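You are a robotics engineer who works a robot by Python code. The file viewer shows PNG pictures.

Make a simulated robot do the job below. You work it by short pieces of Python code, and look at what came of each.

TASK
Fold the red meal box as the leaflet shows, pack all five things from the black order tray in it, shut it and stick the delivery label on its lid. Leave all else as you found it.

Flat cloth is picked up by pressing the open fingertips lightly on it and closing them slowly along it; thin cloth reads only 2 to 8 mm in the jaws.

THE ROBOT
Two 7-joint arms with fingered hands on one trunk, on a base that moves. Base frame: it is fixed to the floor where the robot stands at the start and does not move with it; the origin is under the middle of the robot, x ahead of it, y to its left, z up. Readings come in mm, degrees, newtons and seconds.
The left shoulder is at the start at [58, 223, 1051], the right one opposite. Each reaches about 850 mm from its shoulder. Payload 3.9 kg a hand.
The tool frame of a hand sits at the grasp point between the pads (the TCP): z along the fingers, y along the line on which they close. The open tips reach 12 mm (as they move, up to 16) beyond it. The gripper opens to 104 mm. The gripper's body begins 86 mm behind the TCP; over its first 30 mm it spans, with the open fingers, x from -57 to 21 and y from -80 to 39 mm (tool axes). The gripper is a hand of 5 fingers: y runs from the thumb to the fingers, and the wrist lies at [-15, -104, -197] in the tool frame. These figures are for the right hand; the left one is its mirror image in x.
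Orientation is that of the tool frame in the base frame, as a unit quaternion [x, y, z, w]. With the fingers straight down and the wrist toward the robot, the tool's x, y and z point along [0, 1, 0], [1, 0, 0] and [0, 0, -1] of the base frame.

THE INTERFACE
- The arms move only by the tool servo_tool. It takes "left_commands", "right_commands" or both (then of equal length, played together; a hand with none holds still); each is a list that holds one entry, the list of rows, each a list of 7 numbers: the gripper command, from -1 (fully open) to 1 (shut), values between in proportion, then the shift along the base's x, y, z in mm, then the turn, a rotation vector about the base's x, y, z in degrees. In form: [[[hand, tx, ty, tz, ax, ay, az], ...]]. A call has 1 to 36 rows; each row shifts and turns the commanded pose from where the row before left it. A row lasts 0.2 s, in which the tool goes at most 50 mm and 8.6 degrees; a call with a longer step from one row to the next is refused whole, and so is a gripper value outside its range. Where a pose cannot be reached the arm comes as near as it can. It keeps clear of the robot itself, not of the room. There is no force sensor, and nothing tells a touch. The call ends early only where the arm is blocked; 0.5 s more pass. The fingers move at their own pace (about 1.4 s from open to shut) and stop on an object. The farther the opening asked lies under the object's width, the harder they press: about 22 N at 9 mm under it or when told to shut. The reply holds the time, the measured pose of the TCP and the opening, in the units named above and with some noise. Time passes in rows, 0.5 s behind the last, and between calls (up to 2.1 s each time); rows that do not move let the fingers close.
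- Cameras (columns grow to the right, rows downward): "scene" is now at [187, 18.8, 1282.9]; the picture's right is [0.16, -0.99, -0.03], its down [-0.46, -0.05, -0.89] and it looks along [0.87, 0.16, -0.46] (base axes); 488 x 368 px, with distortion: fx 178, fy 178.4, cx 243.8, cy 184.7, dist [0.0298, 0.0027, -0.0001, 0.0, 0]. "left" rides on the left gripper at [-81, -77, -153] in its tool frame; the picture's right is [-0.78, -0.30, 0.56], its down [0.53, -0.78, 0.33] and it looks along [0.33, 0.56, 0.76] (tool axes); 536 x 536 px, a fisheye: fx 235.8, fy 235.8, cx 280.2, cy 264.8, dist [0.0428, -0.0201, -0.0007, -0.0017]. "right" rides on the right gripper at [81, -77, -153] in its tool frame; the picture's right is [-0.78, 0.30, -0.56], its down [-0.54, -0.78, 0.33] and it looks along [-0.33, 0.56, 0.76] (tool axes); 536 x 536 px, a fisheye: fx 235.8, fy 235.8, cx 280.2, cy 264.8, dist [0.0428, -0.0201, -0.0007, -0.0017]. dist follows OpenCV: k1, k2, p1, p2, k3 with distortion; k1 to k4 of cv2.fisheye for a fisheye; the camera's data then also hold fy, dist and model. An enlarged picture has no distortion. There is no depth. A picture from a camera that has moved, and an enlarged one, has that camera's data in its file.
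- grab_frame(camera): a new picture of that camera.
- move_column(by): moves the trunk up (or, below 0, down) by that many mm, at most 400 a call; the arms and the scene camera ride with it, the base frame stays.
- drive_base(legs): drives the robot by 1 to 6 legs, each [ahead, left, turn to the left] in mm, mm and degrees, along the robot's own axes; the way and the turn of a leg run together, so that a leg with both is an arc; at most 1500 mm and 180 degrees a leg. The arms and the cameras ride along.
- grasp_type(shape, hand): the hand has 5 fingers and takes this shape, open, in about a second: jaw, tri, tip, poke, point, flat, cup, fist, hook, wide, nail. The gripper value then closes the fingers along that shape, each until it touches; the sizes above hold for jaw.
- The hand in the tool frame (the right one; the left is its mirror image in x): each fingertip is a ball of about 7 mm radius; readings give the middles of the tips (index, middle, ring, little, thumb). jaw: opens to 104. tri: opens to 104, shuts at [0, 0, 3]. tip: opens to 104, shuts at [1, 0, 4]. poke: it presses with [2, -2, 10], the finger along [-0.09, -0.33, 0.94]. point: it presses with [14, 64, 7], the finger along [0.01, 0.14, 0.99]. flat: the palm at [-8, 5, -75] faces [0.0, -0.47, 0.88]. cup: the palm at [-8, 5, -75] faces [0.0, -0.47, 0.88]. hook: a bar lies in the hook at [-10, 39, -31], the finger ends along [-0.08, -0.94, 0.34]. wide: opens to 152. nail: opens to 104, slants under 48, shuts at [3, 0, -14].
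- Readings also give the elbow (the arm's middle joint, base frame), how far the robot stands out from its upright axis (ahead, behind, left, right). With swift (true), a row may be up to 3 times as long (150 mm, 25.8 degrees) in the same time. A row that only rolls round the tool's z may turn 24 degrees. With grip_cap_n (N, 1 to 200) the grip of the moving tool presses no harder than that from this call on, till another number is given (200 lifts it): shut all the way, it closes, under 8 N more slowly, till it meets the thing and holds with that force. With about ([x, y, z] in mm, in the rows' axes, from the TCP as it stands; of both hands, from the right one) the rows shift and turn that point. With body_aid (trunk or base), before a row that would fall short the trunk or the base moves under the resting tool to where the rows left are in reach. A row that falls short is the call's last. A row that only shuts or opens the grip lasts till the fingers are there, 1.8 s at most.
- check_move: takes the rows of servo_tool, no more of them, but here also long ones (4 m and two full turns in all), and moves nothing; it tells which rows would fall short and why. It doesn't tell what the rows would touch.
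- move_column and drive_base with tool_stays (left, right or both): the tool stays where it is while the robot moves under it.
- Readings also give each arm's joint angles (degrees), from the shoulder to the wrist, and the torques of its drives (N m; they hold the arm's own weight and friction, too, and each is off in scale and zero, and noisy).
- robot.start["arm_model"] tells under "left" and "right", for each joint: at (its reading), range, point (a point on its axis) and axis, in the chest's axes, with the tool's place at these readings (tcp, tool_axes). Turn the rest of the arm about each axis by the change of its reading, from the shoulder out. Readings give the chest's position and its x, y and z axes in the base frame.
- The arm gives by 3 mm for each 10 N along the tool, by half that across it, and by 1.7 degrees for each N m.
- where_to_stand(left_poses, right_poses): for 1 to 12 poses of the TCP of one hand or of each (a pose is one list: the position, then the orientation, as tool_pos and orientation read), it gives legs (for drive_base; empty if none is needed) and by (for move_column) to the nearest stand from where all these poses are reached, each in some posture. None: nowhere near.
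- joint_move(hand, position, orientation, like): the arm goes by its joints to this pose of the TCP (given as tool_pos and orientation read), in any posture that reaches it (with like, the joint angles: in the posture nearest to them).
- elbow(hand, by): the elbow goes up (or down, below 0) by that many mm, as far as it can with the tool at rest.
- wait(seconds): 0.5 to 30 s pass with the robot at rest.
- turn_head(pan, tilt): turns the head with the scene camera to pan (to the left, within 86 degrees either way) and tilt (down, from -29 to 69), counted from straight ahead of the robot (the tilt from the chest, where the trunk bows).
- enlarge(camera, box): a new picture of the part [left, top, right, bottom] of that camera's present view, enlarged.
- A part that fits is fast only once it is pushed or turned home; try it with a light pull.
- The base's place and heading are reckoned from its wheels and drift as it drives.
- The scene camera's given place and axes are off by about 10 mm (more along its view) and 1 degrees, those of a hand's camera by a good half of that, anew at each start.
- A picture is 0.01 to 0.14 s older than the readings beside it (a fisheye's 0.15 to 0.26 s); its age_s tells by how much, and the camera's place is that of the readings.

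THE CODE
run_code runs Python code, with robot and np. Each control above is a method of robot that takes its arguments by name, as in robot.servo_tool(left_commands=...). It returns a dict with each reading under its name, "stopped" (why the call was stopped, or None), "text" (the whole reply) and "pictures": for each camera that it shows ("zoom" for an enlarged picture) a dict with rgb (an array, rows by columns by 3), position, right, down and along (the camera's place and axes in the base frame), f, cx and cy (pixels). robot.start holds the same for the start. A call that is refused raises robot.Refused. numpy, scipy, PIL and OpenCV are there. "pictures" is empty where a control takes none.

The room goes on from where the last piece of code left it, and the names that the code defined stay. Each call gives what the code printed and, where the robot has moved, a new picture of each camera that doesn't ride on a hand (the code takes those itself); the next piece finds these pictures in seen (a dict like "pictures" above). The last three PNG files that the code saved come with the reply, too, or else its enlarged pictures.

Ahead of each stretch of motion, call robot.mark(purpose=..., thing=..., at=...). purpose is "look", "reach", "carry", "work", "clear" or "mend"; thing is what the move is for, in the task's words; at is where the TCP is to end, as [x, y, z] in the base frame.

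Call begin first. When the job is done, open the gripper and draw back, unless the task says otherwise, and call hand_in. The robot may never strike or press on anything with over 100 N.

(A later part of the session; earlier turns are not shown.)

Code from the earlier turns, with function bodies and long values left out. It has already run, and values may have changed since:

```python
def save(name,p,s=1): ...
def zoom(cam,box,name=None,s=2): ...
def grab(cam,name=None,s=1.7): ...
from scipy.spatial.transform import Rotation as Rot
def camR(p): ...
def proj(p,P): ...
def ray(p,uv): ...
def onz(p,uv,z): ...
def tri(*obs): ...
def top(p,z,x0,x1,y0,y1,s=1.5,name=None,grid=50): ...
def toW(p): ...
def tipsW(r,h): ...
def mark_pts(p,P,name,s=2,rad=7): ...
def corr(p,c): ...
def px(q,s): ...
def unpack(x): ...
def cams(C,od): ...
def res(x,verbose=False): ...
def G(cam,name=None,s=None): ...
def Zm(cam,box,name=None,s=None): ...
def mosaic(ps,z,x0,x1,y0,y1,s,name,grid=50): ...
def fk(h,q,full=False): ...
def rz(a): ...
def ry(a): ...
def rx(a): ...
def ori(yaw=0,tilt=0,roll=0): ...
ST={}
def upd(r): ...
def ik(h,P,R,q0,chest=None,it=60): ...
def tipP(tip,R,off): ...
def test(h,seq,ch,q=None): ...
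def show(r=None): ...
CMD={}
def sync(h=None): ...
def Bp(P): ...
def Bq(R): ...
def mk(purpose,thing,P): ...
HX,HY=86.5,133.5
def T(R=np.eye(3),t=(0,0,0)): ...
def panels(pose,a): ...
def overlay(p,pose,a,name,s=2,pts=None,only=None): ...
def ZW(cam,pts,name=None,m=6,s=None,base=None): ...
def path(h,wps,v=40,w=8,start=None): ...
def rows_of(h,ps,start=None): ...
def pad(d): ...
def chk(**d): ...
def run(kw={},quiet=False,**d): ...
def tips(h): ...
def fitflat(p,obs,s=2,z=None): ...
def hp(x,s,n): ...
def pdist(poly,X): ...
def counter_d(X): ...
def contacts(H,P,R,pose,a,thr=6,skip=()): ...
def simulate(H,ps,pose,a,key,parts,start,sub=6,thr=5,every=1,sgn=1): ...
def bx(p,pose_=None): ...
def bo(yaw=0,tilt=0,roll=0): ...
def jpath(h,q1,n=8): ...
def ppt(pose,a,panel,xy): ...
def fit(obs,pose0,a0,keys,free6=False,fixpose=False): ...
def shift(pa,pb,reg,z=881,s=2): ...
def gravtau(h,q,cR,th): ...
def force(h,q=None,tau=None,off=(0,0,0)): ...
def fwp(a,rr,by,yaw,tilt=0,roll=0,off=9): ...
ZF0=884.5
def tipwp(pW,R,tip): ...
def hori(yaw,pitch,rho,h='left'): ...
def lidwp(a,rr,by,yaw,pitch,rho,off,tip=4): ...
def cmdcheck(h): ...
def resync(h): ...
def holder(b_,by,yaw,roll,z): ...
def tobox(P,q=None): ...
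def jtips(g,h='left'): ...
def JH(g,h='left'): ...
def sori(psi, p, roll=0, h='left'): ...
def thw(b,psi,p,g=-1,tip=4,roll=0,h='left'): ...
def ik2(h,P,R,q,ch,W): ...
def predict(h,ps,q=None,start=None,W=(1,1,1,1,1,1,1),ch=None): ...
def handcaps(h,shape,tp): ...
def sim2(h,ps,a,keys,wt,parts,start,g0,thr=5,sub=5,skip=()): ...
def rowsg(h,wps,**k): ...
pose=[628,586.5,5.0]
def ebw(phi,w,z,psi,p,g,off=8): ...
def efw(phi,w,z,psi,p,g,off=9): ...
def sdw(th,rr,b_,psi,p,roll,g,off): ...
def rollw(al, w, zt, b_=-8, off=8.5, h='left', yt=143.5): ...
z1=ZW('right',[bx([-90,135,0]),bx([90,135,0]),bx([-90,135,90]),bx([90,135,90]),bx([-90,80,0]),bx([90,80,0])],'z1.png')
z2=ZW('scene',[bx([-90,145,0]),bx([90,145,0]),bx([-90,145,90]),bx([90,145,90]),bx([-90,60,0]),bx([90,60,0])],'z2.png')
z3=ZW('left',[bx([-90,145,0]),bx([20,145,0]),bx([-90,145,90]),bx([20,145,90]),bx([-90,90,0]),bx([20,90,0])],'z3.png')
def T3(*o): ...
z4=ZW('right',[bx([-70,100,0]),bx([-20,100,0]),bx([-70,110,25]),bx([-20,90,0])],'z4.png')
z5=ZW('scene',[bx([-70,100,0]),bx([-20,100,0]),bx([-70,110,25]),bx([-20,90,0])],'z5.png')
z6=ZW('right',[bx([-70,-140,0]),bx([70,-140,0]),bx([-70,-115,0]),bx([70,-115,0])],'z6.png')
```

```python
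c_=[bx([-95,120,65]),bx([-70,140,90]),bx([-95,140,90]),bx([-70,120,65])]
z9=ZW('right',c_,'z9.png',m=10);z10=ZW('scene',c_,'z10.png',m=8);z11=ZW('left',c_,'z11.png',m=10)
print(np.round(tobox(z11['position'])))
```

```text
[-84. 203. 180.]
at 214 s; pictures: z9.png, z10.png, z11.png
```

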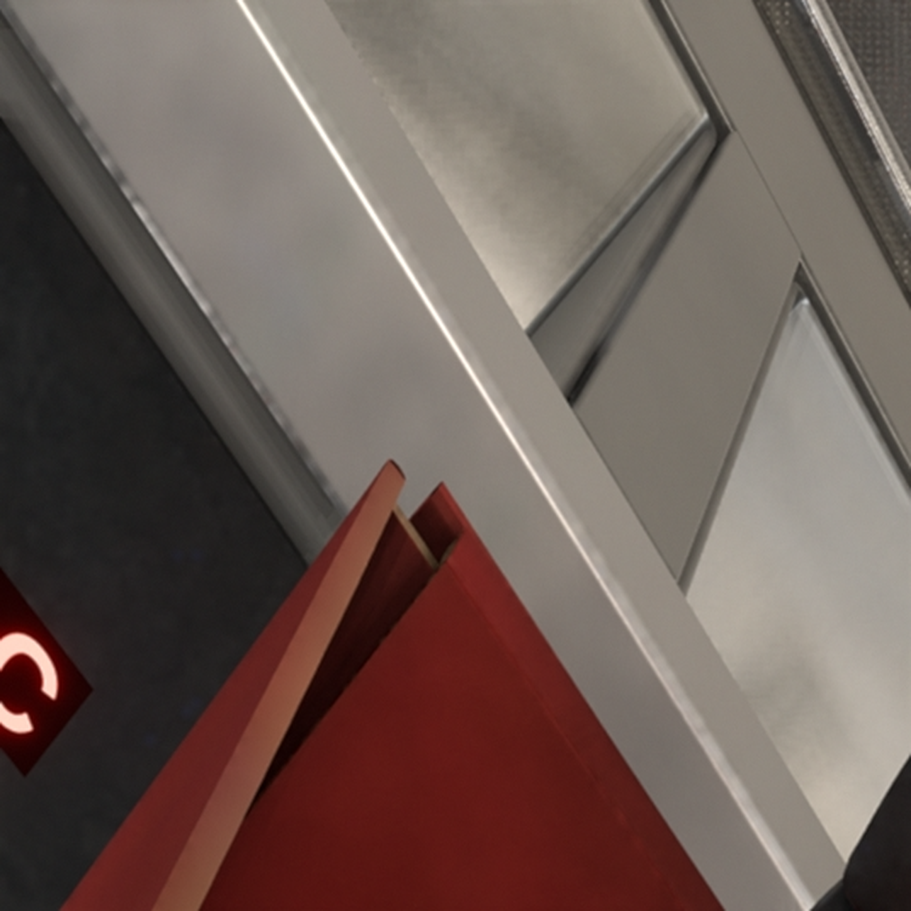

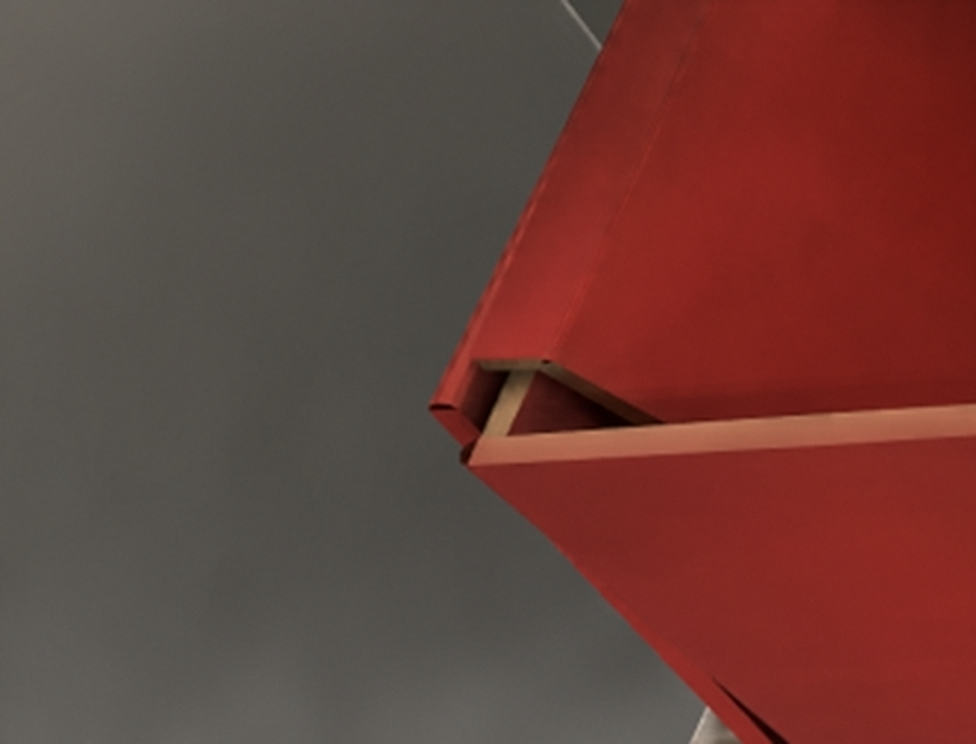

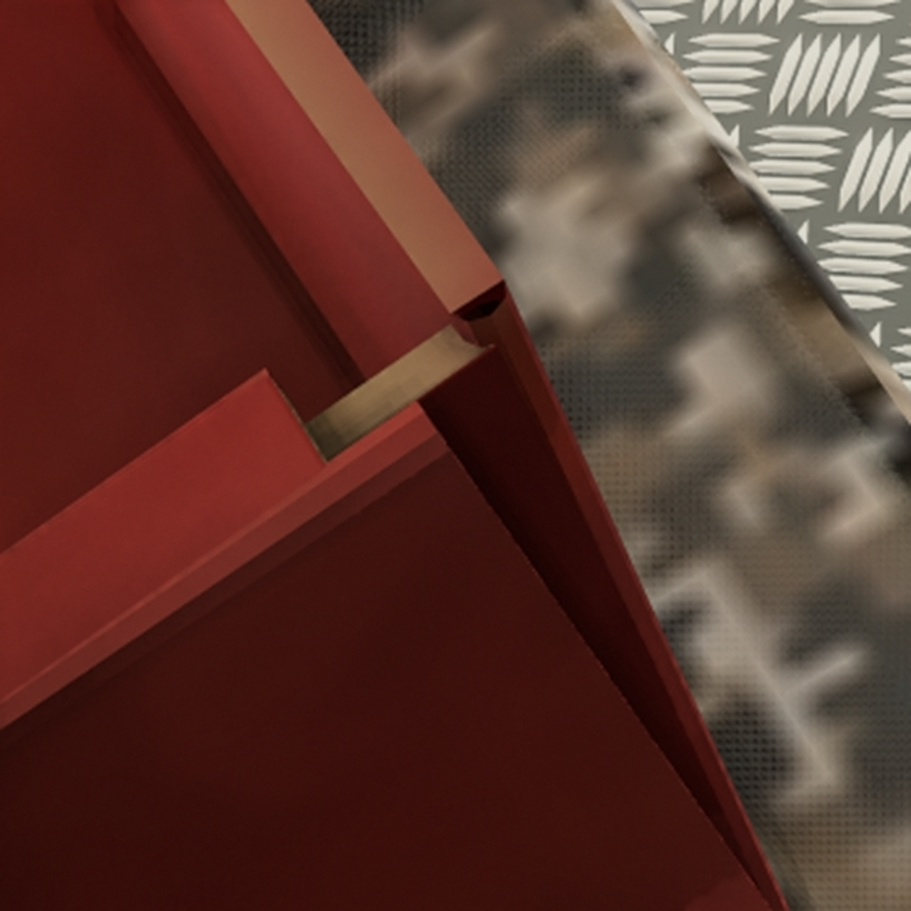

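```python
print('spine inner',T3((z10,2,(550,360)),(z11,1.7,(265,370)),(z9,1.7,(449,552))))
print('spine outer',T3((z10,2,(476,361)),(z11,1.7,(328,460)),(z9,1.7,(466,528))))
print('outer wall top corner',T3((z10,2,(431,406)),(z11,1.7,(448,447)),(z9,1.7,(443,484))))
print('ear top at hinge',T3((z10,2,(490,437)),(z11,1.7,(472,338)),(z9,1.7,(397,511))))
print('F top corner outer',T3((z10,2,(470,465)),(z11,1.7,(503,281)),(z9,1.7,(391,461))))
print('F top corner inner',T3((z10,2,(480,438)),(z11,1.7,(453,313)),(z9,1.7,(405,476))))
for cam,p,s,qs in (('scene',z10,2,[(550,360),(476,361),(655,421),(431,406)]),):
    for q in qs:
        d=ray(p,px(q,s));o=tobox(p['position']);d=d@rz(pose[2]);t=(-79.5-o[0])/d[0];print(q,np.round(o+d*t,1))
```

```text
spine inner (array([-80.7, 124.2,  79.4]), [1.8, 1.3, 0.6])
spine outer (array([-80.6, 130.5,  80.1]), [1.9, 1.1, 0.9])
outer wall top corner (array([-84.6, 132.9,  79.8]), [1.8, 1.0, 0.9])
ear top at hinge (array([-87.1, 127.5,  77.2]), [1.6, 0.8, 1.3])
F top corner outer (array([-89.9, 127.3,  78.9]), [2.0, 1.2, 0.9])
F top corner inner (array([-87.8, 127.3,  79.2]), [1.7, 1.3, 0.6])
(550, 360) [-79.5 128.2  73.6]
(476, 361) [-79.5 134.6  74.4]
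(655, 421) [-79.5 123.7  60.8]
(431, 406) [-79.5 141.9  66.6]
at 214 s; pictures: none, as the robot has not moved
```

```python
Rw=sori(-90,90,90)
mk('work','left inner side panel',bx([-8,125,16]))
ps=path('left',[(bx([-8,126,29]),Rw,0.1,2),(bx([-8,123,16]),Rw,0.1,2),(bx([-8,125,16]),Rw,1,1),(None,None,1,3)])
r=run(left=ps)
print(np.round(tobox(tips('left')),1)); print(force('left'),force('right'))
z1=ZW('right',[bx([-90,135,0]),bx([90,135,0]),bx([-90,135,90]),bx([90,135,90]),bx([-90,80,0]),bx([90,80,0])],'z1.png')
z2=ZW('scene',[bx([-90,145,0]),bx([90,145,0]),bx([-90,145,90]),bx([90,145,90]),bx([-90,60,0]),bx([90,60,0])],'z2.png')
```

```text
left t=216.4 P=[609.6 711.  899.6] open=26.2 jaw q=[37, 57, -20, 112, 97, -90, -47] elb=[372. 948. 978.] dP=[ 0.5  0.7 -0.9] dR=[ 0.1 -0.1  0. ]
right t=216.4 P=[627.2 541.1 891.6] open=93.1 jaw q=[80, 20, -79, 105, 77, -60, -10] elb=[ 566.  134. 1044.] dP=[0.5 0.2 5.5] dR=[ 0.3 -0.3  0.3]
[[-14.  104.8  12.4]
 [  3.9 103.   12.1]
 [ 20.1 104.5  15.6]
 [ 34.1 104.3  26.6]
 [ -8.1 137.9  14.3]]
(array([ 0.5, -0.9, -0.5]), array([ 0.5,  0.4, -0.8, -0. ,  0.2,  0.3,  0.1])) (array([  3. ,  -1.5, -15.4]), array([ 0.1,  0.2, -0.2, -0.2,  0.8,  0.6,  0.1]))
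at 218 s; pictures: scene, z1.png, z2.png
```

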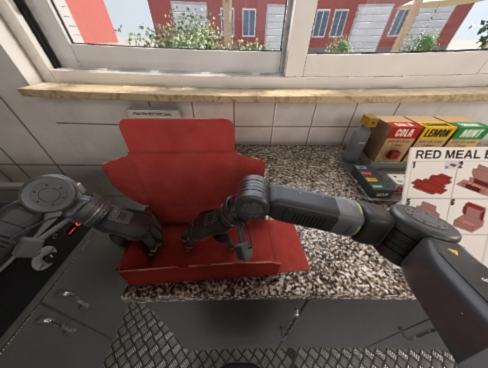

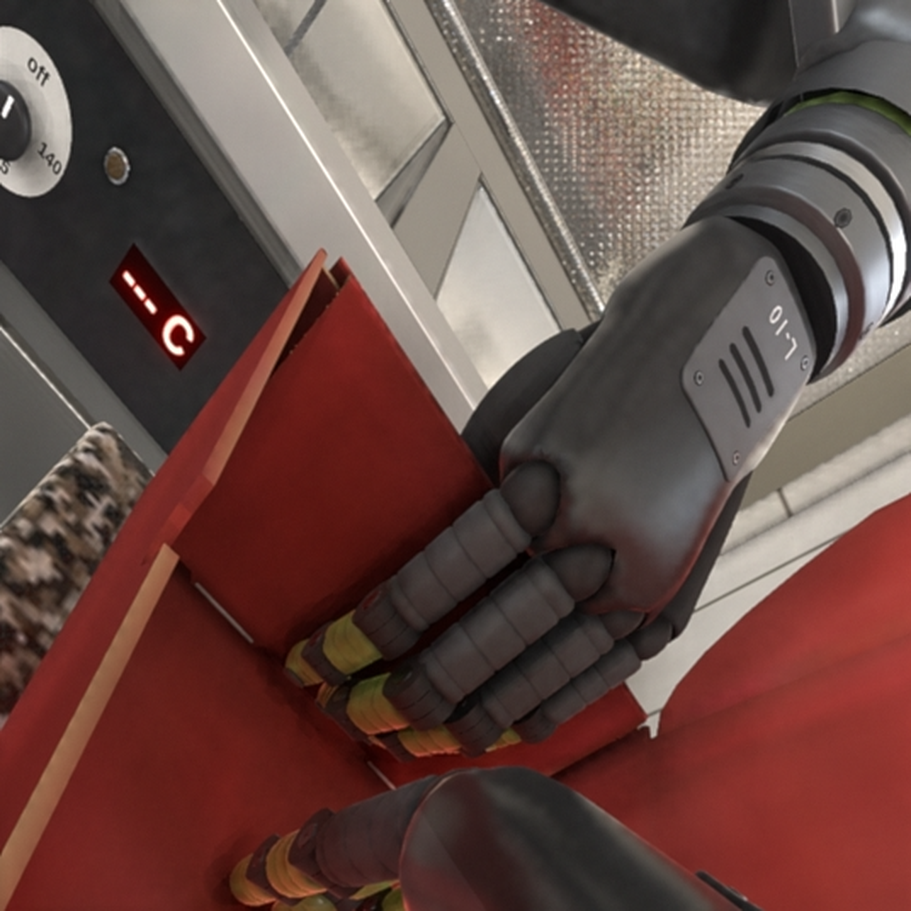

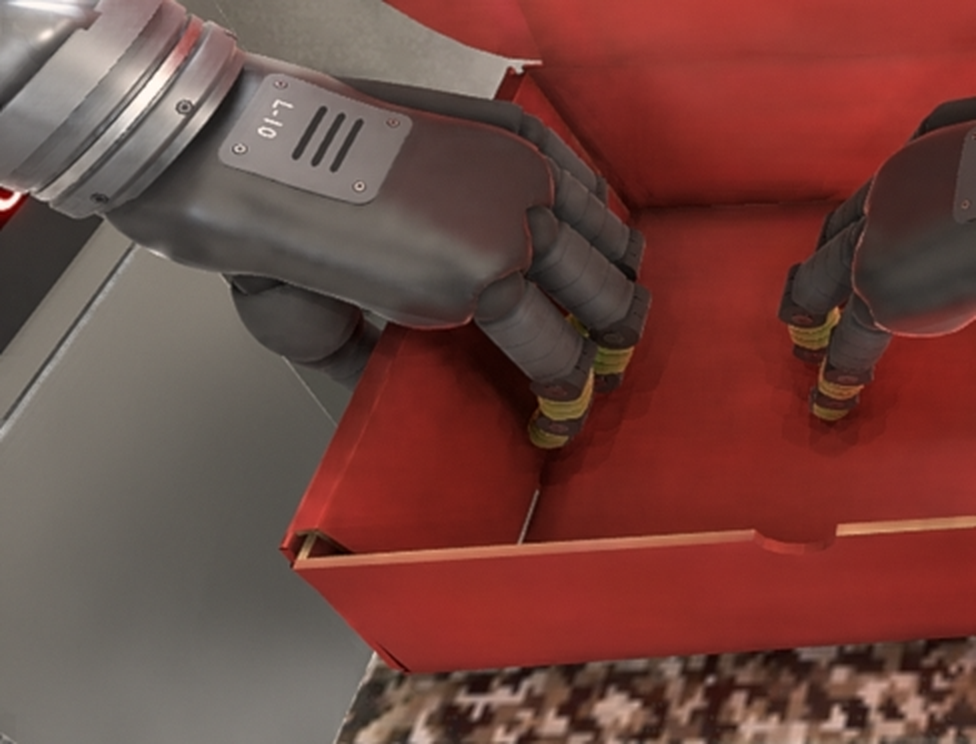

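```python
mk('work','left inner side panel',bx([-8,131,18]))
Pr,Rr=CMD['right']
pr=path('right',[(Pr+[0,0,-4],Rr,None,1),(None,None,None,4)])
ps=path('left',[(None,None,1,1),(bx([-8,132,18]),Rw,1,2),(None,None,1,2)])
r=run(kw={'grip_cap_n':200},left=ps,right=pr)
print(np.round(tobox(tips('left')),1)); print(force('left'),force('right'))
z1=ZW('right',[bx([-90,135,0]),bx([90,135,0]),bx([-90,135,90]),bx([90,135,90]),bx([-90,80,0]),bx([90,80,0])],'z1.png')
z2=ZW('scene',[bx([-90,145,0]),bx([90,145,0]),bx([-90,145,90]),bx([90,145,90]),bx([-90,60,0]),bx([90,60,0])],'z2.png')
```

```text
left t=219.9 P=[609.4 717.6 899. ] open=17.9 jaw q=[36, 58, -19, 111, 98, -90, -48] elb=[367. 946. 981.] dP=[ 0.9  0.3 -3.5] dR=[ 0.2 -0.   0. ]
right t=219.9 P=[627.3 541.2 891.6] open=92.7 jaw q=[80, 19, -79, 105, 77, -60, -10] elb=[ 566.  134. 1044.] dP=[0.6 0.2 9.5] dR=[ 0.2 -0.4  0.2]
[[-12.3 117.6  10.7]
 [  4.4 116.8  10.9]
 [ 20.  116.6  14.5]
 [ 35.9 116.   27.6]
 [ -6.7 138.2  14.6]]
(array([0.5, 1.3, 4.4]), array([ 0.4,  0.4, -0.7, -0.2,  0.6,  0.5, -0. ])) (array([  4.1,  -0.1, -20.8]), array([ 0.5,  0.1, -0.5, -0.2,  0.7,  0.6,  0.1]))
at 222 s; pictures: scene, z1.png, z2.png
```

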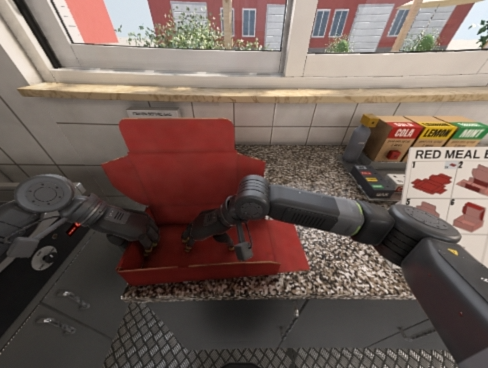

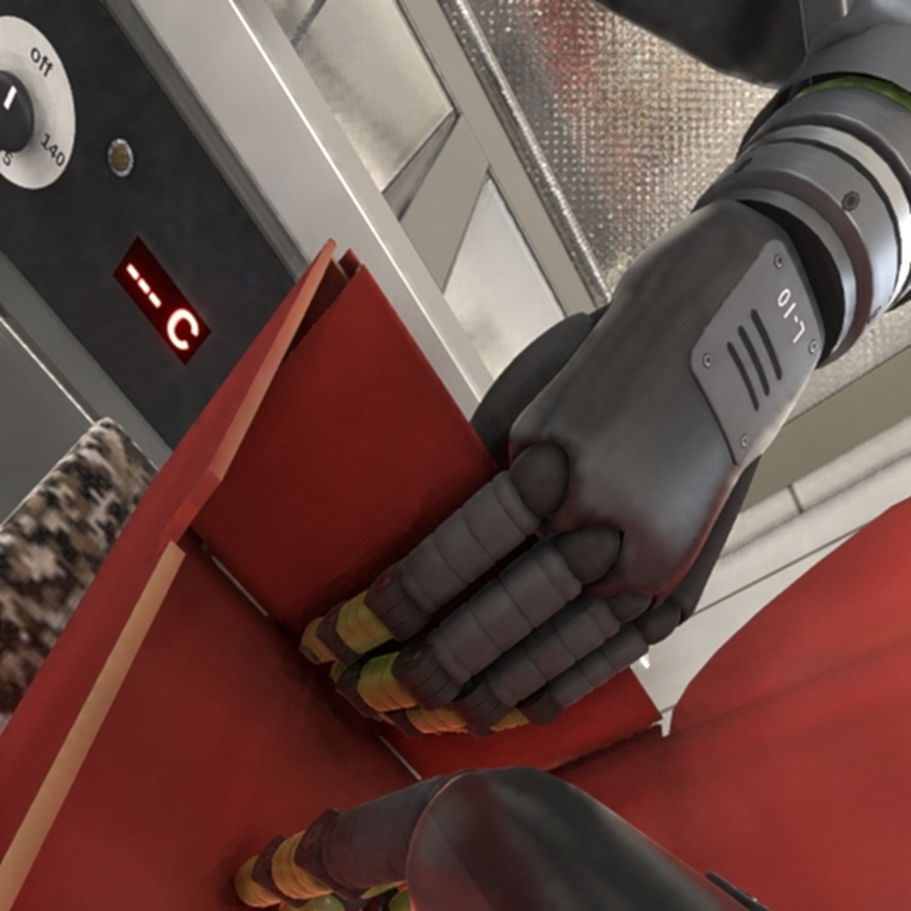

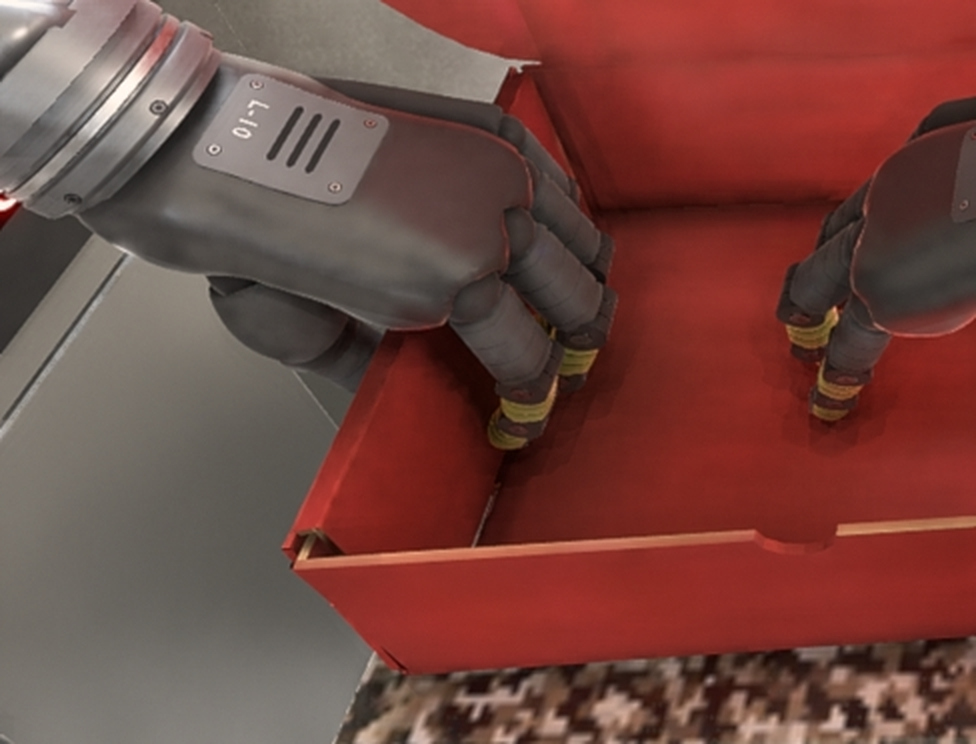

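```python
z4=ZW('right',[bx([-70,125,0]),bx([-20,125,0]),bx([-70,125,25]),bx([-20,110,0])],'z4.png')
z5=ZW('scene',[bx([-70,125,0]),bx([-20,125,0]),bx([-70,125,25]),bx([-20,110,0])],'z5.png')
z6=ZW('right',[bx([70,125,0]),bx([20,125,0]),bx([70,125,25]),bx([20,110,0])],'z6.png')
print(proj(z4,[bx([-60,121,0]),bx([-25,121,0])])*1.7)
```

```text
[[324.7 435.3]
 [594.6 719.8]]
at 226 s; pictures: z4.png, z5.png, z6.png
```

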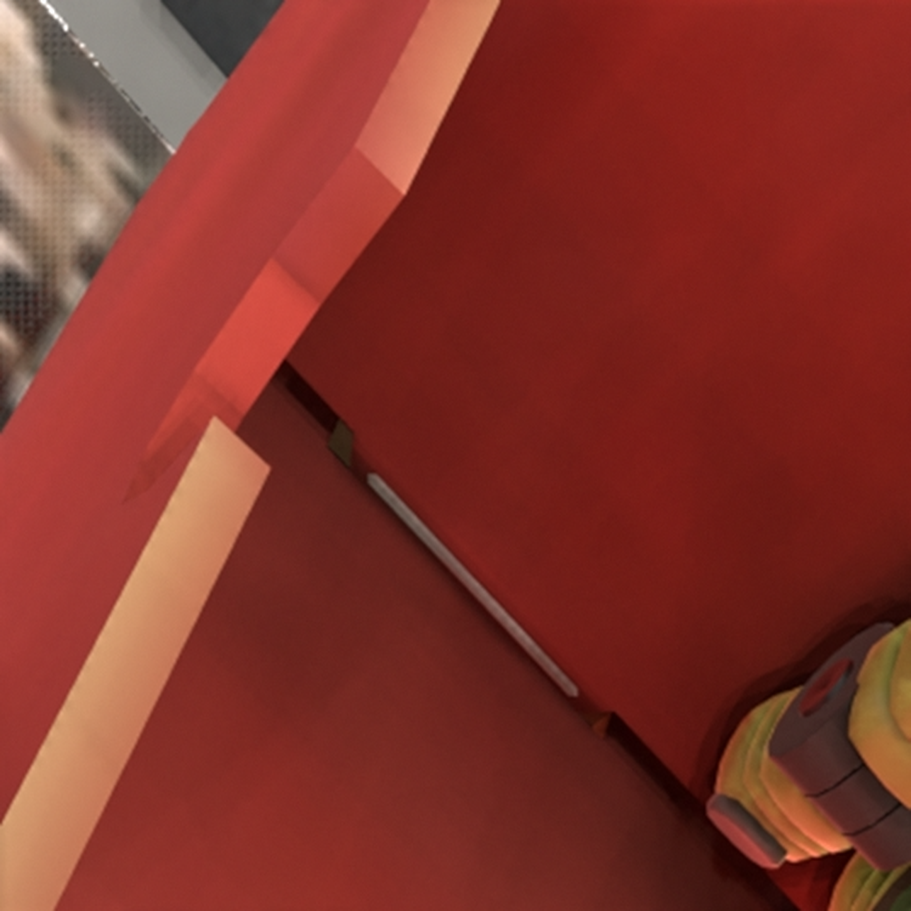

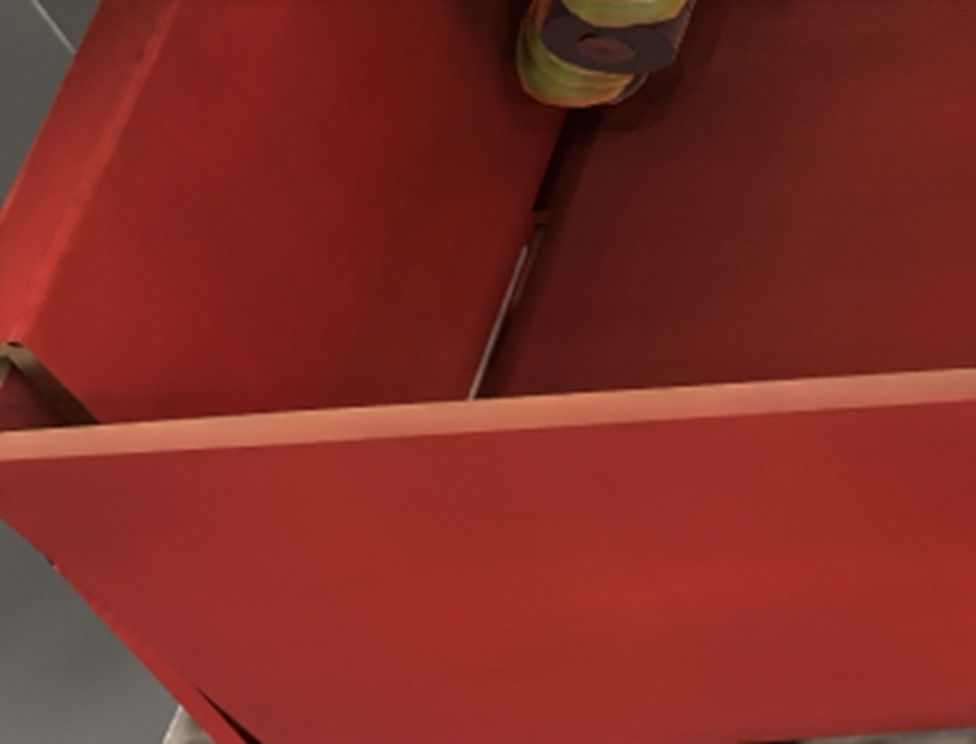

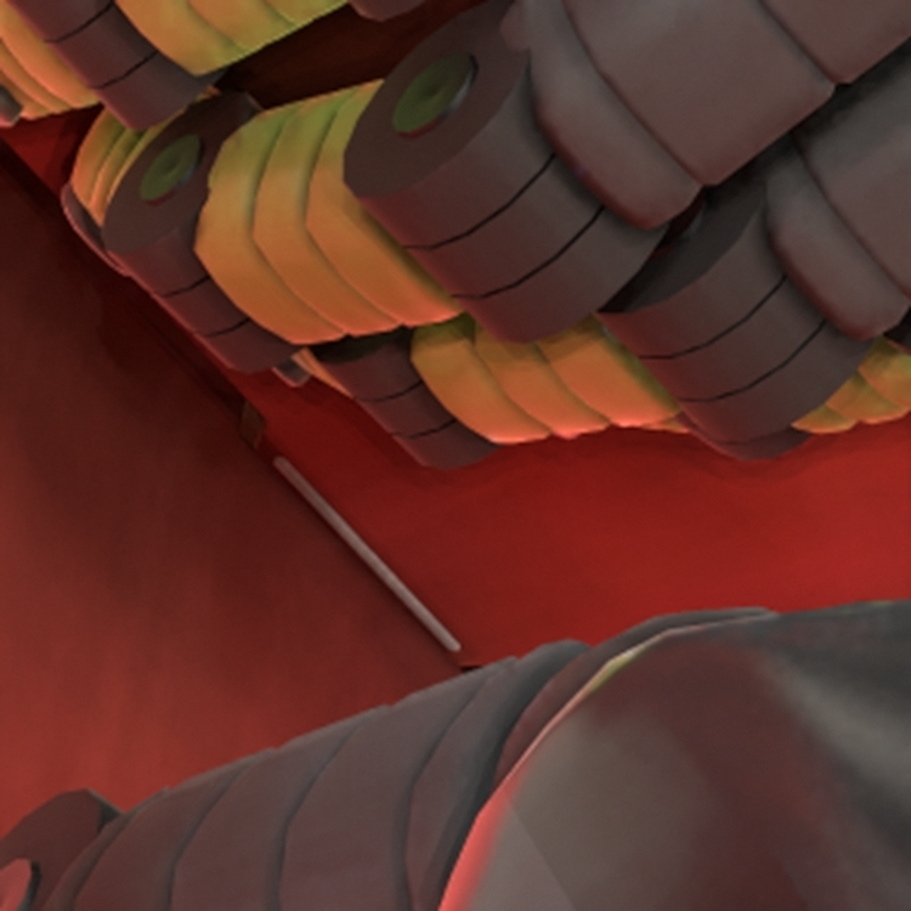

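```python
import linecache
ks=[k for k in linecache.cache if 'site-packages' not in k and 'lib/python' not in k]
print(len(ks),ks[-20:])
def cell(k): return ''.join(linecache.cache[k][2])
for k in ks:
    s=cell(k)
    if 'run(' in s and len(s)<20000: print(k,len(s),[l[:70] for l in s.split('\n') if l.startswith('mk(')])
```

```text
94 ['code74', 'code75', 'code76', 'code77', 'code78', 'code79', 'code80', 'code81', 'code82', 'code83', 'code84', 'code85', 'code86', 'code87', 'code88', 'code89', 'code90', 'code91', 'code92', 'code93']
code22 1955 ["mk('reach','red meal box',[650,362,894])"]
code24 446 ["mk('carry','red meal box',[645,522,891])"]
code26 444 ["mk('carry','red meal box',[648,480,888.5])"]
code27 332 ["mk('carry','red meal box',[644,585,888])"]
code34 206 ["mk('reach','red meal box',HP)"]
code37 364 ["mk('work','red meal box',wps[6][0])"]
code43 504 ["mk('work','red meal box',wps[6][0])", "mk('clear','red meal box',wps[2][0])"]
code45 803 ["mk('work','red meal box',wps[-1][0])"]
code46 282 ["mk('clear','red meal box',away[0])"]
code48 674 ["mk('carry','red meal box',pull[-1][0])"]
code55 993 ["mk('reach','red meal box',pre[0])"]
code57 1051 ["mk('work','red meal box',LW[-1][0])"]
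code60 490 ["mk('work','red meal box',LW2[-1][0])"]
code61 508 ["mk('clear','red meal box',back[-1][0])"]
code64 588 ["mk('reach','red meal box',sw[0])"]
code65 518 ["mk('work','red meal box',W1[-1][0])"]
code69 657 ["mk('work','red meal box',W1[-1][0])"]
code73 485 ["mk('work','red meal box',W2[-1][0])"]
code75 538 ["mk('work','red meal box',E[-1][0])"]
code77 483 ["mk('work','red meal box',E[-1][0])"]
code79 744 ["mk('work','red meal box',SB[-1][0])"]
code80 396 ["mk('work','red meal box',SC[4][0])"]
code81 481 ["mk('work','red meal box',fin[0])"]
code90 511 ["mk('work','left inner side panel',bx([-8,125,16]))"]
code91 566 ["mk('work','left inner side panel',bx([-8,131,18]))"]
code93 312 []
at 226 s; pictures: none, as the robot has not moved
```

```python
S=G('scene')
top(S,882,430,830,0,780,s=1.2,name='a.png')
pose0=[630.2,584.0,5.0]
def mthw(b,psi,p,g=-1,tip=4,roll=0): return thw([b[0],-b[1],b[2]],-psi,p,g,tip,roll,'right')
def mebw(phi,w,z,psi,p,g,off=8):
    c,s=np.cos(np.radians(phi)),np.sin(np.radians(phi));return mthw([HX+3-w*s+off*c,130+w*c+off*s,z],psi,p,g,tip=1)
def mefw(phi,w,z,psi,p,g,off=9):
    c,s=np.cos(np.radians(phi)),np.sin(np.radians(phi));return mthw([-HX-2+w*s-off*c,130+w*c+off*s,z],psi,p,g)
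def msdw(th,rr,b_,psi,p,roll,g,off):
    c,s=np.cos(np.radians(th)),np.sin(np.radians(th));return mthw([b_,HY+rr*c+off*s,rr*s-off*c],psi,p,g,tip=0,roll=roll)
def seqR():
    EB=[mebw(-12,66,105,-110,18,-0.3,16),mebw(-8,60,42,-110,22,-0.3,14),mebw(15,60,40,-108,22,-0.3),mebw(40,60,40,-104,22,-0.3),mebw(65,60,40,-98,22,-0.3),mebw(88,60,40,-92,22,-0.3),mebw(106,60,40,-88,22,-0.3)]
    EF=[mebw(80,62,42,-90,22,-0.3,12),mthw([-45,232,56],-88,22,-0.6),mthw([-95,234,58],-82,22,-1),mthw([-108,196,54],-78,22,-1),mefw(22,60,50,-79,22,-1),mefw(48,60,50,-82,22,-0.8),mefw(72,60,50,-86,22,-0.4),mefw(96,60,50,-90,22,-0.12),mefw(112,60,50,-90,22,-0.05),mefw(121,60,50,-90,22,-0.05),mthw([-34,190,62],-90,22,-0.05)]
    SA=[mthw([-60,250,72],-75,24,0.6,tip=0),mthw([-118,282,45],-58,22,0.8,tip=0),mthw([-116,295,-12],-55,20,0.8,tip=0),msdw(0,122,-60,-55,20,0,0.8,30)]
    SB=[msdw(12,122,-54,-55,25,5,0.8,26),msdw(28,124,-44,-58,34,16,0.7,22),msdw(45,128,-36,-65,42,34,0.4,18),msdw(62,132,-28,-74,46,54,0,14),msdw(77,136,-20,-83,46,74,-0.4,12),msdw(89,140,-14,-90,44,88,-0.7,10)]
    SC=[rollw(al,55,zt,h='right') for al,zt in((25,62),(55,56),(85,50),(110,46),(135,36))]+[(bx([-8,-126,16]),sori(90,90,90,'right'),1)]
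    return EB,EF,SA,SB,SC
pose=[594,572,-10.]
EB,EF,SA_,SB_,SC_=seqR()
seq=[(f'{n}{i}',w[0],w[1]) for n,L in (('EB',EB),('EF',EF),('SA',SA_),('SB',SB_),('SC',SC_)) for i,w in enumerate(L)][::2]
for d in ([0,0,0],[-60,150,0],[-60,260,0]):
    print(d);test('right',seq,(ST['chest'][0]+d,ST['chest'][1]),q=[20,60,-10,100,80,-60,-10])
pose=pose0;print(ST['chest'],[k for k in ST['r'] if 'pict' not in k])
```

```text
[0, 0, 0]
EB0        [ 21.  44. -11. 124.  87. -52.  51.] 0.0 0.0 elb [345.   6. 901.] wr [ 568.  148. 1048.] 331
EB2        [  8.  44. -12. 130.  78. -46.  49.] 0.2 0.0 elb [290.   3. 889.] wr [524. 165. 996.] 304
EB4        [ -1.  34. -15. 144.  44. -49.  70.] 0.0 0.0 elb [251.  48. 851.] wr [452. 222. 996.] 234
EB6        [ -3.  16. -27. 144.  14. -59.  76.] 23.8 2.9 elb [233. 148. 808.] wr [430. 296. 984.] 234
EF1        [-17.  42.   1. 144.  44. -41.  76.] 43.2 5.1 elb [185.  10. 891.] wr [430. 164. 981.] 234
EF3        [-38.  24.  -9. 144.  13. -42.  76.] 157.2 18.0 elb [ 67.  98. 891.] wr [344. 220. 908.] 234
EF5        [-12.  24. -14. 144.  21. -54.  78.] 57.9 7.0 elb [190. 101. 830.] wr [426. 237. 964.] 234
EF7        [  0.  21. -22. 144.  24. -57.  76.] 4.0 0.5 elb [252. 118. 816.] wr [445. 270. 993.] 234
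EF9        [  1.  16. -27. 144.  18. -59.  76.] 0.0 0.0 elb [257. 147. 807.] wr [442. 297. 995.] 236
SA0        [-66.  26.  10. 144.  20. -24.  73.] 222.3 23.3 elb [ -12.   79. 1009.] wr [263. 152. 904.] 234
SA2        [-66.  39. -26. 144.  83.  40.  -7.] 40.4 4.6 elb [  17.   29. 1021.] wr [196. 241. 899.] 234
SB0        [-48.  30. -28. 144. 118.  40. -50.] 78.7 8.8 elb [ 41.  70. 935.] wr [267. 268. 895.] 234
SB2        [-66.  49.  14. 144. 161.  32. -91.] 262.2 28.4 elb [  64.  -22. 1036.] wr [304. 123. 922.] 234
SB4        [-66. 100.  49. 144. 123.   7. -37.] 33.8 3.6 elb [ 327.  -92. 1136.] wr [ 469.  163. 1051.] 234
SC0        [-66. 143.  26. 125.  79.  68.  -6.] 0.2 0.0 elb [ 515.   40. 1198.] wr [540. 224. 957.] 329
SC2        [-53. 142.  37. 131.  93.  22.  -2.] 0.0 0.0 elb [ 491.   38. 1253.] wr [ 547.  265. 1060.] 300
SC4        [-51. 147.  43. 129. 164.   2. -64.] 8.9 1.6 elb [ 497.   62. 1274.] wr [ 556.  299. 1094.] 310
[-60, 150, 0]
EB0        [ 25.  51.  -1.  98. 113. -65.  24.] 0.3 0.1 elb [287. 125. 937.] wr [ 568.  148. 1048.] 444
EB2        [  9.  51.   3. 106. 110. -58.  20.] 0.2 0.0 elb [233. 124. 921.] wr [524. 164. 996.] 412
EB4        [ -7.  53.   7. 125.  94. -40.  38.] 0.0 0.0 elb [176. 115. 931.] wr [452. 222. 996.] 326
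EB6        [ -5.  46.  -1. 136.  55. -39.  70.] 0.0 0.0 elb [178. 142. 898.] wr [421. 294. 996.] 273
EF1        [-29.  60.  25. 126. 103. -29.  35.] 0.0 0.0 elb [125.  91. 984.] wr [ 415.  177. 1001.] 323
EF3        [-42.  50.  29. 143.  61. -25.  70.] 0.1 0.0 elb [ 62. 120. 974.] wr [340. 238. 999.] 237
EF5        [-21.  59.  11. 134.  60. -24.  75.] 0.0 0.0 elb [143.  95. 969.] wr [407. 241. 995.] 283
EF7        [ -1.  62.  -9. 131.  62. -25.  73.] 0.0 0.0 elb [200.  91. 966.] wr [444. 270. 995.] 299
EF9        [  2.  55. -11. 133.  54. -32.  77.] 0.0 0.0 elb [209. 113. 932.] wr [442. 297. 995.] 289
SA0        [-66.  50.  49. 144.  75. -16.  61.] 21.1 2.3 elb [  13.  118. 1046.] wr [ 302.  202. 1013.] 234
SA2        [-66.  25.  27. 142.  -4.   1. 116.] 16.3 2.8 elb [ -72.  229. 1011.] wr [217. 245. 922.] 243
SB0        [-53.  36.  19. 144.  -6. -20. 114.] 10.1 1.1 elb [-11. 178. 968.] wr [278. 266. 936.] 234
SB2        [-66.  58.  50. 144.  38. -14.  67.] 29.7 3.2 elb [  51.   91. 1060.] wr [ 327.  213. 1024.] 234
SB4        [-65.  83.  57. 123. -13.  35.  99.] 0.0 0.0 elb [ 180.   51. 1107.] wr [ 453.  174. 1056.] 335
SC0        [-66. 118.  31. 106.  47.  70.  30.] 0.2 0.0 elb [ 359.   96. 1164.] wr [540. 224. 957.] 412
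SC2        [-55. 115.  40. 115.   9.  34.  70.] 0.0 0.0 elb [ 337.   89. 1189.] wr [ 547.  265. 1060.] 374
SC4        [-43. 129.  29. 116.  -4.  27.  89.] 0.0 0.0 elb [ 368.  131. 1256.] wr [ 554.  307. 1093.] 366
[-60, 260, 0]
EB0        [ 27.  57.   2.  80. 124. -77.  11.] 0.0 0.0 elb [283. 214. 968.] wr [ 568.  148. 1048.] 510
EB2        [  8.  57.  10.  89. 122. -70.   5.] 0.0 0.0 elb [228. 213. 949.] wr [524. 164. 996.] 478
EB4        [-15.  55.  24. 111. 116. -53.  16.] 0.0 0.0 elb [153. 217. 946.] wr [452. 223. 996.] 391
EB6        [-24.  57.  21. 126.  97. -32.  38.] 0.0 0.0 elb [131. 210. 964.] wr [421. 294. 996.] 324
EF1        [-25.  53.  37. 109. 118. -51.  16.] 0.3 0.1 elb [118. 218. 956.] wr [ 415.  176. 1001.] 401
EF3        [-42.  43.  46. 128. 105. -39.  28.] 0.0 0.0 elb [ 41. 254. 956.] wr [340. 238. 999.] 315
EF5        [-30.  54.  32. 120. 106. -35.  30.] 0.3 0.0 elb [107. 216. 966.] wr [407. 241. 995.] 350
EF7        [-20.  60.  19. 119. 108. -33.  28.] 0.1 0.0 elb [149. 201. 975.] wr [444. 270. 995.] 354
EF9        [-19.  63.  14. 123. 103. -27.  35.] 0.1 0.0 elb [157. 194. 987.] wr [442. 297. 995.] 337
SA0        [-48.  38.  57. 128. 110. -45.  25.] 0.2 0.0 elb [  7. 272. 967.] wr [ 300.  213. 1019.] 313
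SA2        [-50.  13.  51. 127. 108. -38.  11.] 0.2 0.0 elb [-53. 401. 930.] wr [207. 245. 922.] 317
SB0        [-47.  27.  42. 131.  82. -25.  34.] 0.0 0.0 elb [-20. 330. 937.] wr [277. 270. 941.] 297
SB2        [-46.  42.  55. 130. 105. -39.  -1.] 0.0 0.0 elb [ 26. 256. 968.] wr [ 321.  228. 1031.] 304
SB4        [-12.  58.  33. 106. 134. -71. -54.] 0.1 0.0 elb [166. 205. 963.] wr [ 453.  174. 1056.] 412
SC0        [ 11.  44.   9.  93. 148. -81. -77.] 0.2 0.0 elb [245. 259. 895.] wr [539. 224. 957.] 465
SC2        [ 21.  60.  -5. 104. 129. -73. -64.] 0.0 0.0 elb [262. 205. 974.] wr [ 547.  265. 1060.] 421
SC4        [ 34.  64. -19. 108. 114. -75. -53.] 0.0 0.0 elb [ 286.  196. 1006.] wr [ 554.  307. 1093.] 403
(array([ 217.9,  452.2, 1127.5]), array([[ 1. , -0. ,  0.1],
       [ 0. ,  1. ,  0. ],
       [-0.1, -0. ,  1. ]])) ['stopped', 'text', 'time_s', 'left_tool_pos', 'left_orientation', 'left_opening', 'left_shape', 'left_fingertips', 'left_joint angles', 'left_joint torques', 'left_elbow', 'right_tool_pos', 'right_orientation', 'right_opening', 'right_shape', 'right_fingertips', 'right_joint angles', 'right_joint torques', 'right_elbow', "left joints allow a turn about the tool's z of", "right joints allow a turn about the tool's z of", 'trunk travel left (down, up)', 'robot x, y, heading', 'stands out', 'chest position', 'chest axes', 'head pan, tilt']
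at 228 s; pictures: a.png
```

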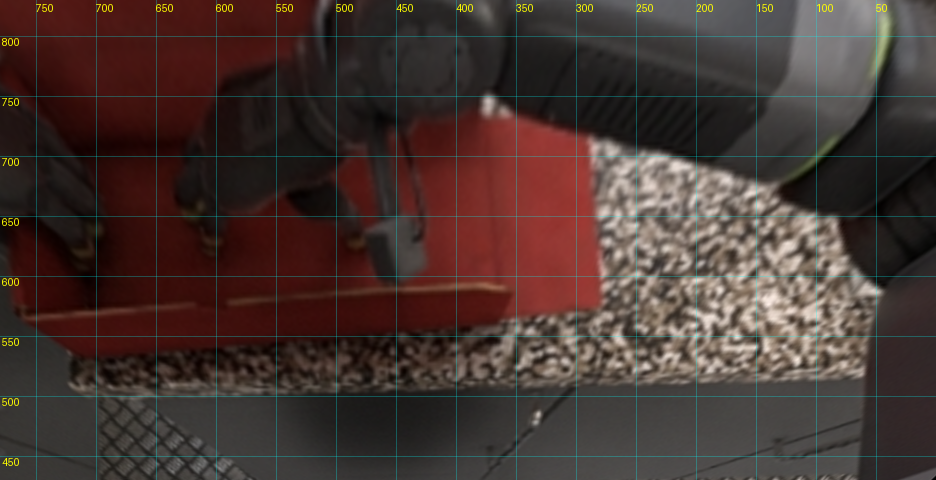

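```python
def counter_d(X):
    d=np.stack([(507+(720-X[:,1])*0.024)-X[:,0],X[:,1]-(725+(X[:,0]-500)*0.022),X[:,2]-881,850-X[:,2]],1)
    return np.linalg.norm(np.maximum(d,0),axis=1)+np.minimum(d.max(1),0)
def holderL(b_,by,yaw,roll,z):
    # mirror of holder()
    P,R=holder(b_,-by,-yaw,-roll,z);M=rz(pose[2])@np.diag([1,-1,1.])@rz(pose[2]).T;c=bx([0,0,0])
    return (c+M@(P-c),M@R@np.diag([-1,1,1.]))
pose=pose0
print('right now',np.round(tobox(ST['right'][0]),1),np.round(tobox(tips('right')),1),np.round(rz(pose[2]).T@ST['right'][1],2))
for rl in (0,-5,-10,5): print(rl,np.round(rz(pose[2]).T@holder(-8,-48,86,rl,890)[1],2).tolist())
Lb=tobox(ST['left'][0]);print(Lb)
pose1=[578,580,-5.]
def bxi(p,t): return bx(p,[pose0[i]+(pose1[i]-pose0[i])*t for i in range(3)])
Ld=[(bx([-10,133,14.5]),Rw,1,2),(bxi([-10,133,15],.35),rz(-3.5)@Rw,1,2),(bxi([-10,133,15],1),rz(-10)@Rw,1,3)]
Pr,Rr=CMD['right']
pose=pose1
Rpre=mthw([108,246,75],-110,26,-0.3,tip=1)
Rm=Rot.from_rotvec(Rot.from_matrix(Rpre[1]@Rr.T).as_rotvec()*.45).as_matrix()@Rr
Rd=[(Pr+[-4,0,45],Rr,-1,1),(np.array([585,520,995.]),rz(-3)@Rr,-0.8,2),(np.array([552,430,1012.]),Rm,-0.3,4)]
pl=rowsg('left',Ld);pr=rowsg('right',Rd,v=45,w=8.4);print(len(pl),len(pr))
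ang={'F':87,'B':88,'wL':-5,'lid':1,'eBL':88,'eFL':88,'SL':90,'IL':180}
for i,(P,R,g) in enumerate(pr):
    t=[0,0,.17,.35,.57,.78,1,1,1,1][i];q=[pose0[k]+(pose1[k]-pose0[k])*t for k in range(3)];print(i,np.round(P),contacts(JH(g,'right'),P,R,q,ang,15))
for q,e,pts in predict('right',pr): print(np.round(q),round(e,1),np.round(pts[3]),np.round(pts[5]))
pose=pose0
```

```text
right now [ -6.6 -42.4   7.1] [[  -8.2   17.3    3.5]
 [   8.    15.1    6.3]
 [  24.5   14.    11.2]
 [  37.2   11.1   32.3]
 [ -10.5 -100.     4.8]] [[-1.   0.1  0.1]
 [ 0.1  1.   0. ]
 [-0.1  0.  -1. ]]
0 [[-1.0, 0.07, 0.0], [0.07, 1.0, 0.01], [0.0, 0.01, -1.0]]
-5 [[-0.99, 0.07, 0.09], [0.07, 1.0, 0.0], [-0.09, 0.01, -1.0]]
-10 [[-0.98, 0.07, 0.17], [0.07, 1.0, 0.0], [-0.17, 0.02, -0.98]]
5 [[-0.99, 0.07, -0.09], [0.07, 1.0, 0.01], [0.09, -0.0, -1.0]]
[ -9.1 134.9  14.5]
7 10
0 [625. 541. 905.] [('floor', 'thumb', 8.4), ('floor', 'idx', 9.0), ('floor', 'mid', 10.6), ('counter', 'thumb', 12.9), ('counter', 'idx', 13.5)]
1 [623. 541. 927.] []
2 [604. 530. 961.] []
3 [585. 520. 995.] []
4 [580. 505. 998.] []
5 [ 574.  490. 1001.] []
6 [ 568.  475. 1004.] []
7 [ 563.  460. 1006.] []
8 [ 558.  445. 1009.] []
9 [ 552.  430. 1012.] []
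[ 81.  19. -79. 105.  78. -61. -10.] 0.1 [ 564.  139. 1054.] [ 618.  434. 1101.]
[ 83.  19. -77. 105.  80. -63.  -9.] 0.1 [ 567.  140. 1067.] [ 616.  434. 1123.]
[ 86.  21. -75. 111.  82. -66.  -3.] 0.0 [ 567.  130. 1085.] [ 594.  424. 1157.]
[ 90.  22. -72. 115.  84. -69.   3.] 0.0 [ 567.  123. 1106.] [ 573.  413. 1191.]
[ 88.  27. -70. 118.  85. -67.   7.] 0.0 [ 557.   99. 1096.] [ 574.  387. 1188.]
[ 85.  31. -68. 120.  87. -65.  11.] 0.0 [ 544.   76. 1086.] [ 573.  361. 1184.]
[ 83.  36. -66. 123.  89. -63.  14.] 0.0 [ 529.   53. 1077.] [ 571.  335. 1178.]
[ 80.  41. -64. 125.  90. -60.  18.] 0.0 [ 512.   30. 1070.] [ 568.  310. 1172.]
[ 78.  45. -62. 128.  92. -57.  21.] 0.0 [ 492.    8. 1064.] [ 563.  285. 1165.]
[ 75.  51. -60. 130.  95. -54.  24.] 0.0 [ 469.  -13. 1059.] [ 557.  260. 1157.]
at 228 s; pictures: none, as the robot has not moved
```

```python
b_=[-10,134.6,15]
Ld=[(bx(b_),Rw,1,2),(bxi(b_,.35),rz(-3.5)@Rw,1,2),(bxi(b_,1),rz(-10)@Rw,1,4)]
pl=rowsg('left',Ld)
mk('carry','red meal box',pl[-1][0])
r=run(left=pl,right=pr);print(force('left'),force('right'))
pose=list(pose1)
Z2=ZW('scene',[bx([-100,150,0]),bx([-100,-310,0]),bx([100,150,100]),bx([100,-310,100])]);overlay(Z2,pose,ang,'a.png',pts=tips('left'));R2=G('right');overlay(R2,pose,ang,'b.png',1.8)
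```

```text
left t=231.7 P=[581.  713.  898.7] open=11.4 jaw q=[34, 60, -18, 114, 102, -93, -54] elb=[360. 954. 985.] dP=[ 1.2 -1.9 -0.8] dR=[ 0.1 -0.1  0.1]
right t=231.7 P=[ 551.8  428.4 1012.9] open=68.2 jaw q=[74, 50, -59, 130, 94, -55, 25] elb=[ 473.  -14. 1057.] dP=[-0.2 -1.6  0.9] dR=[-0.1 -0.1 -0. ]
(array([-0.4,  2.7, -3.4]), array([ 0.2,  0.4, -0.5, -0.2,  0.5,  0.6, -0.1])) (array([ 2.2, -2.6, -2. ]), array([ 0.5,  0.2, -0.7, -0.2,  0.6,  0.4, -0. ]))
at 232 s; pictures: scene, a.png, b.png
```

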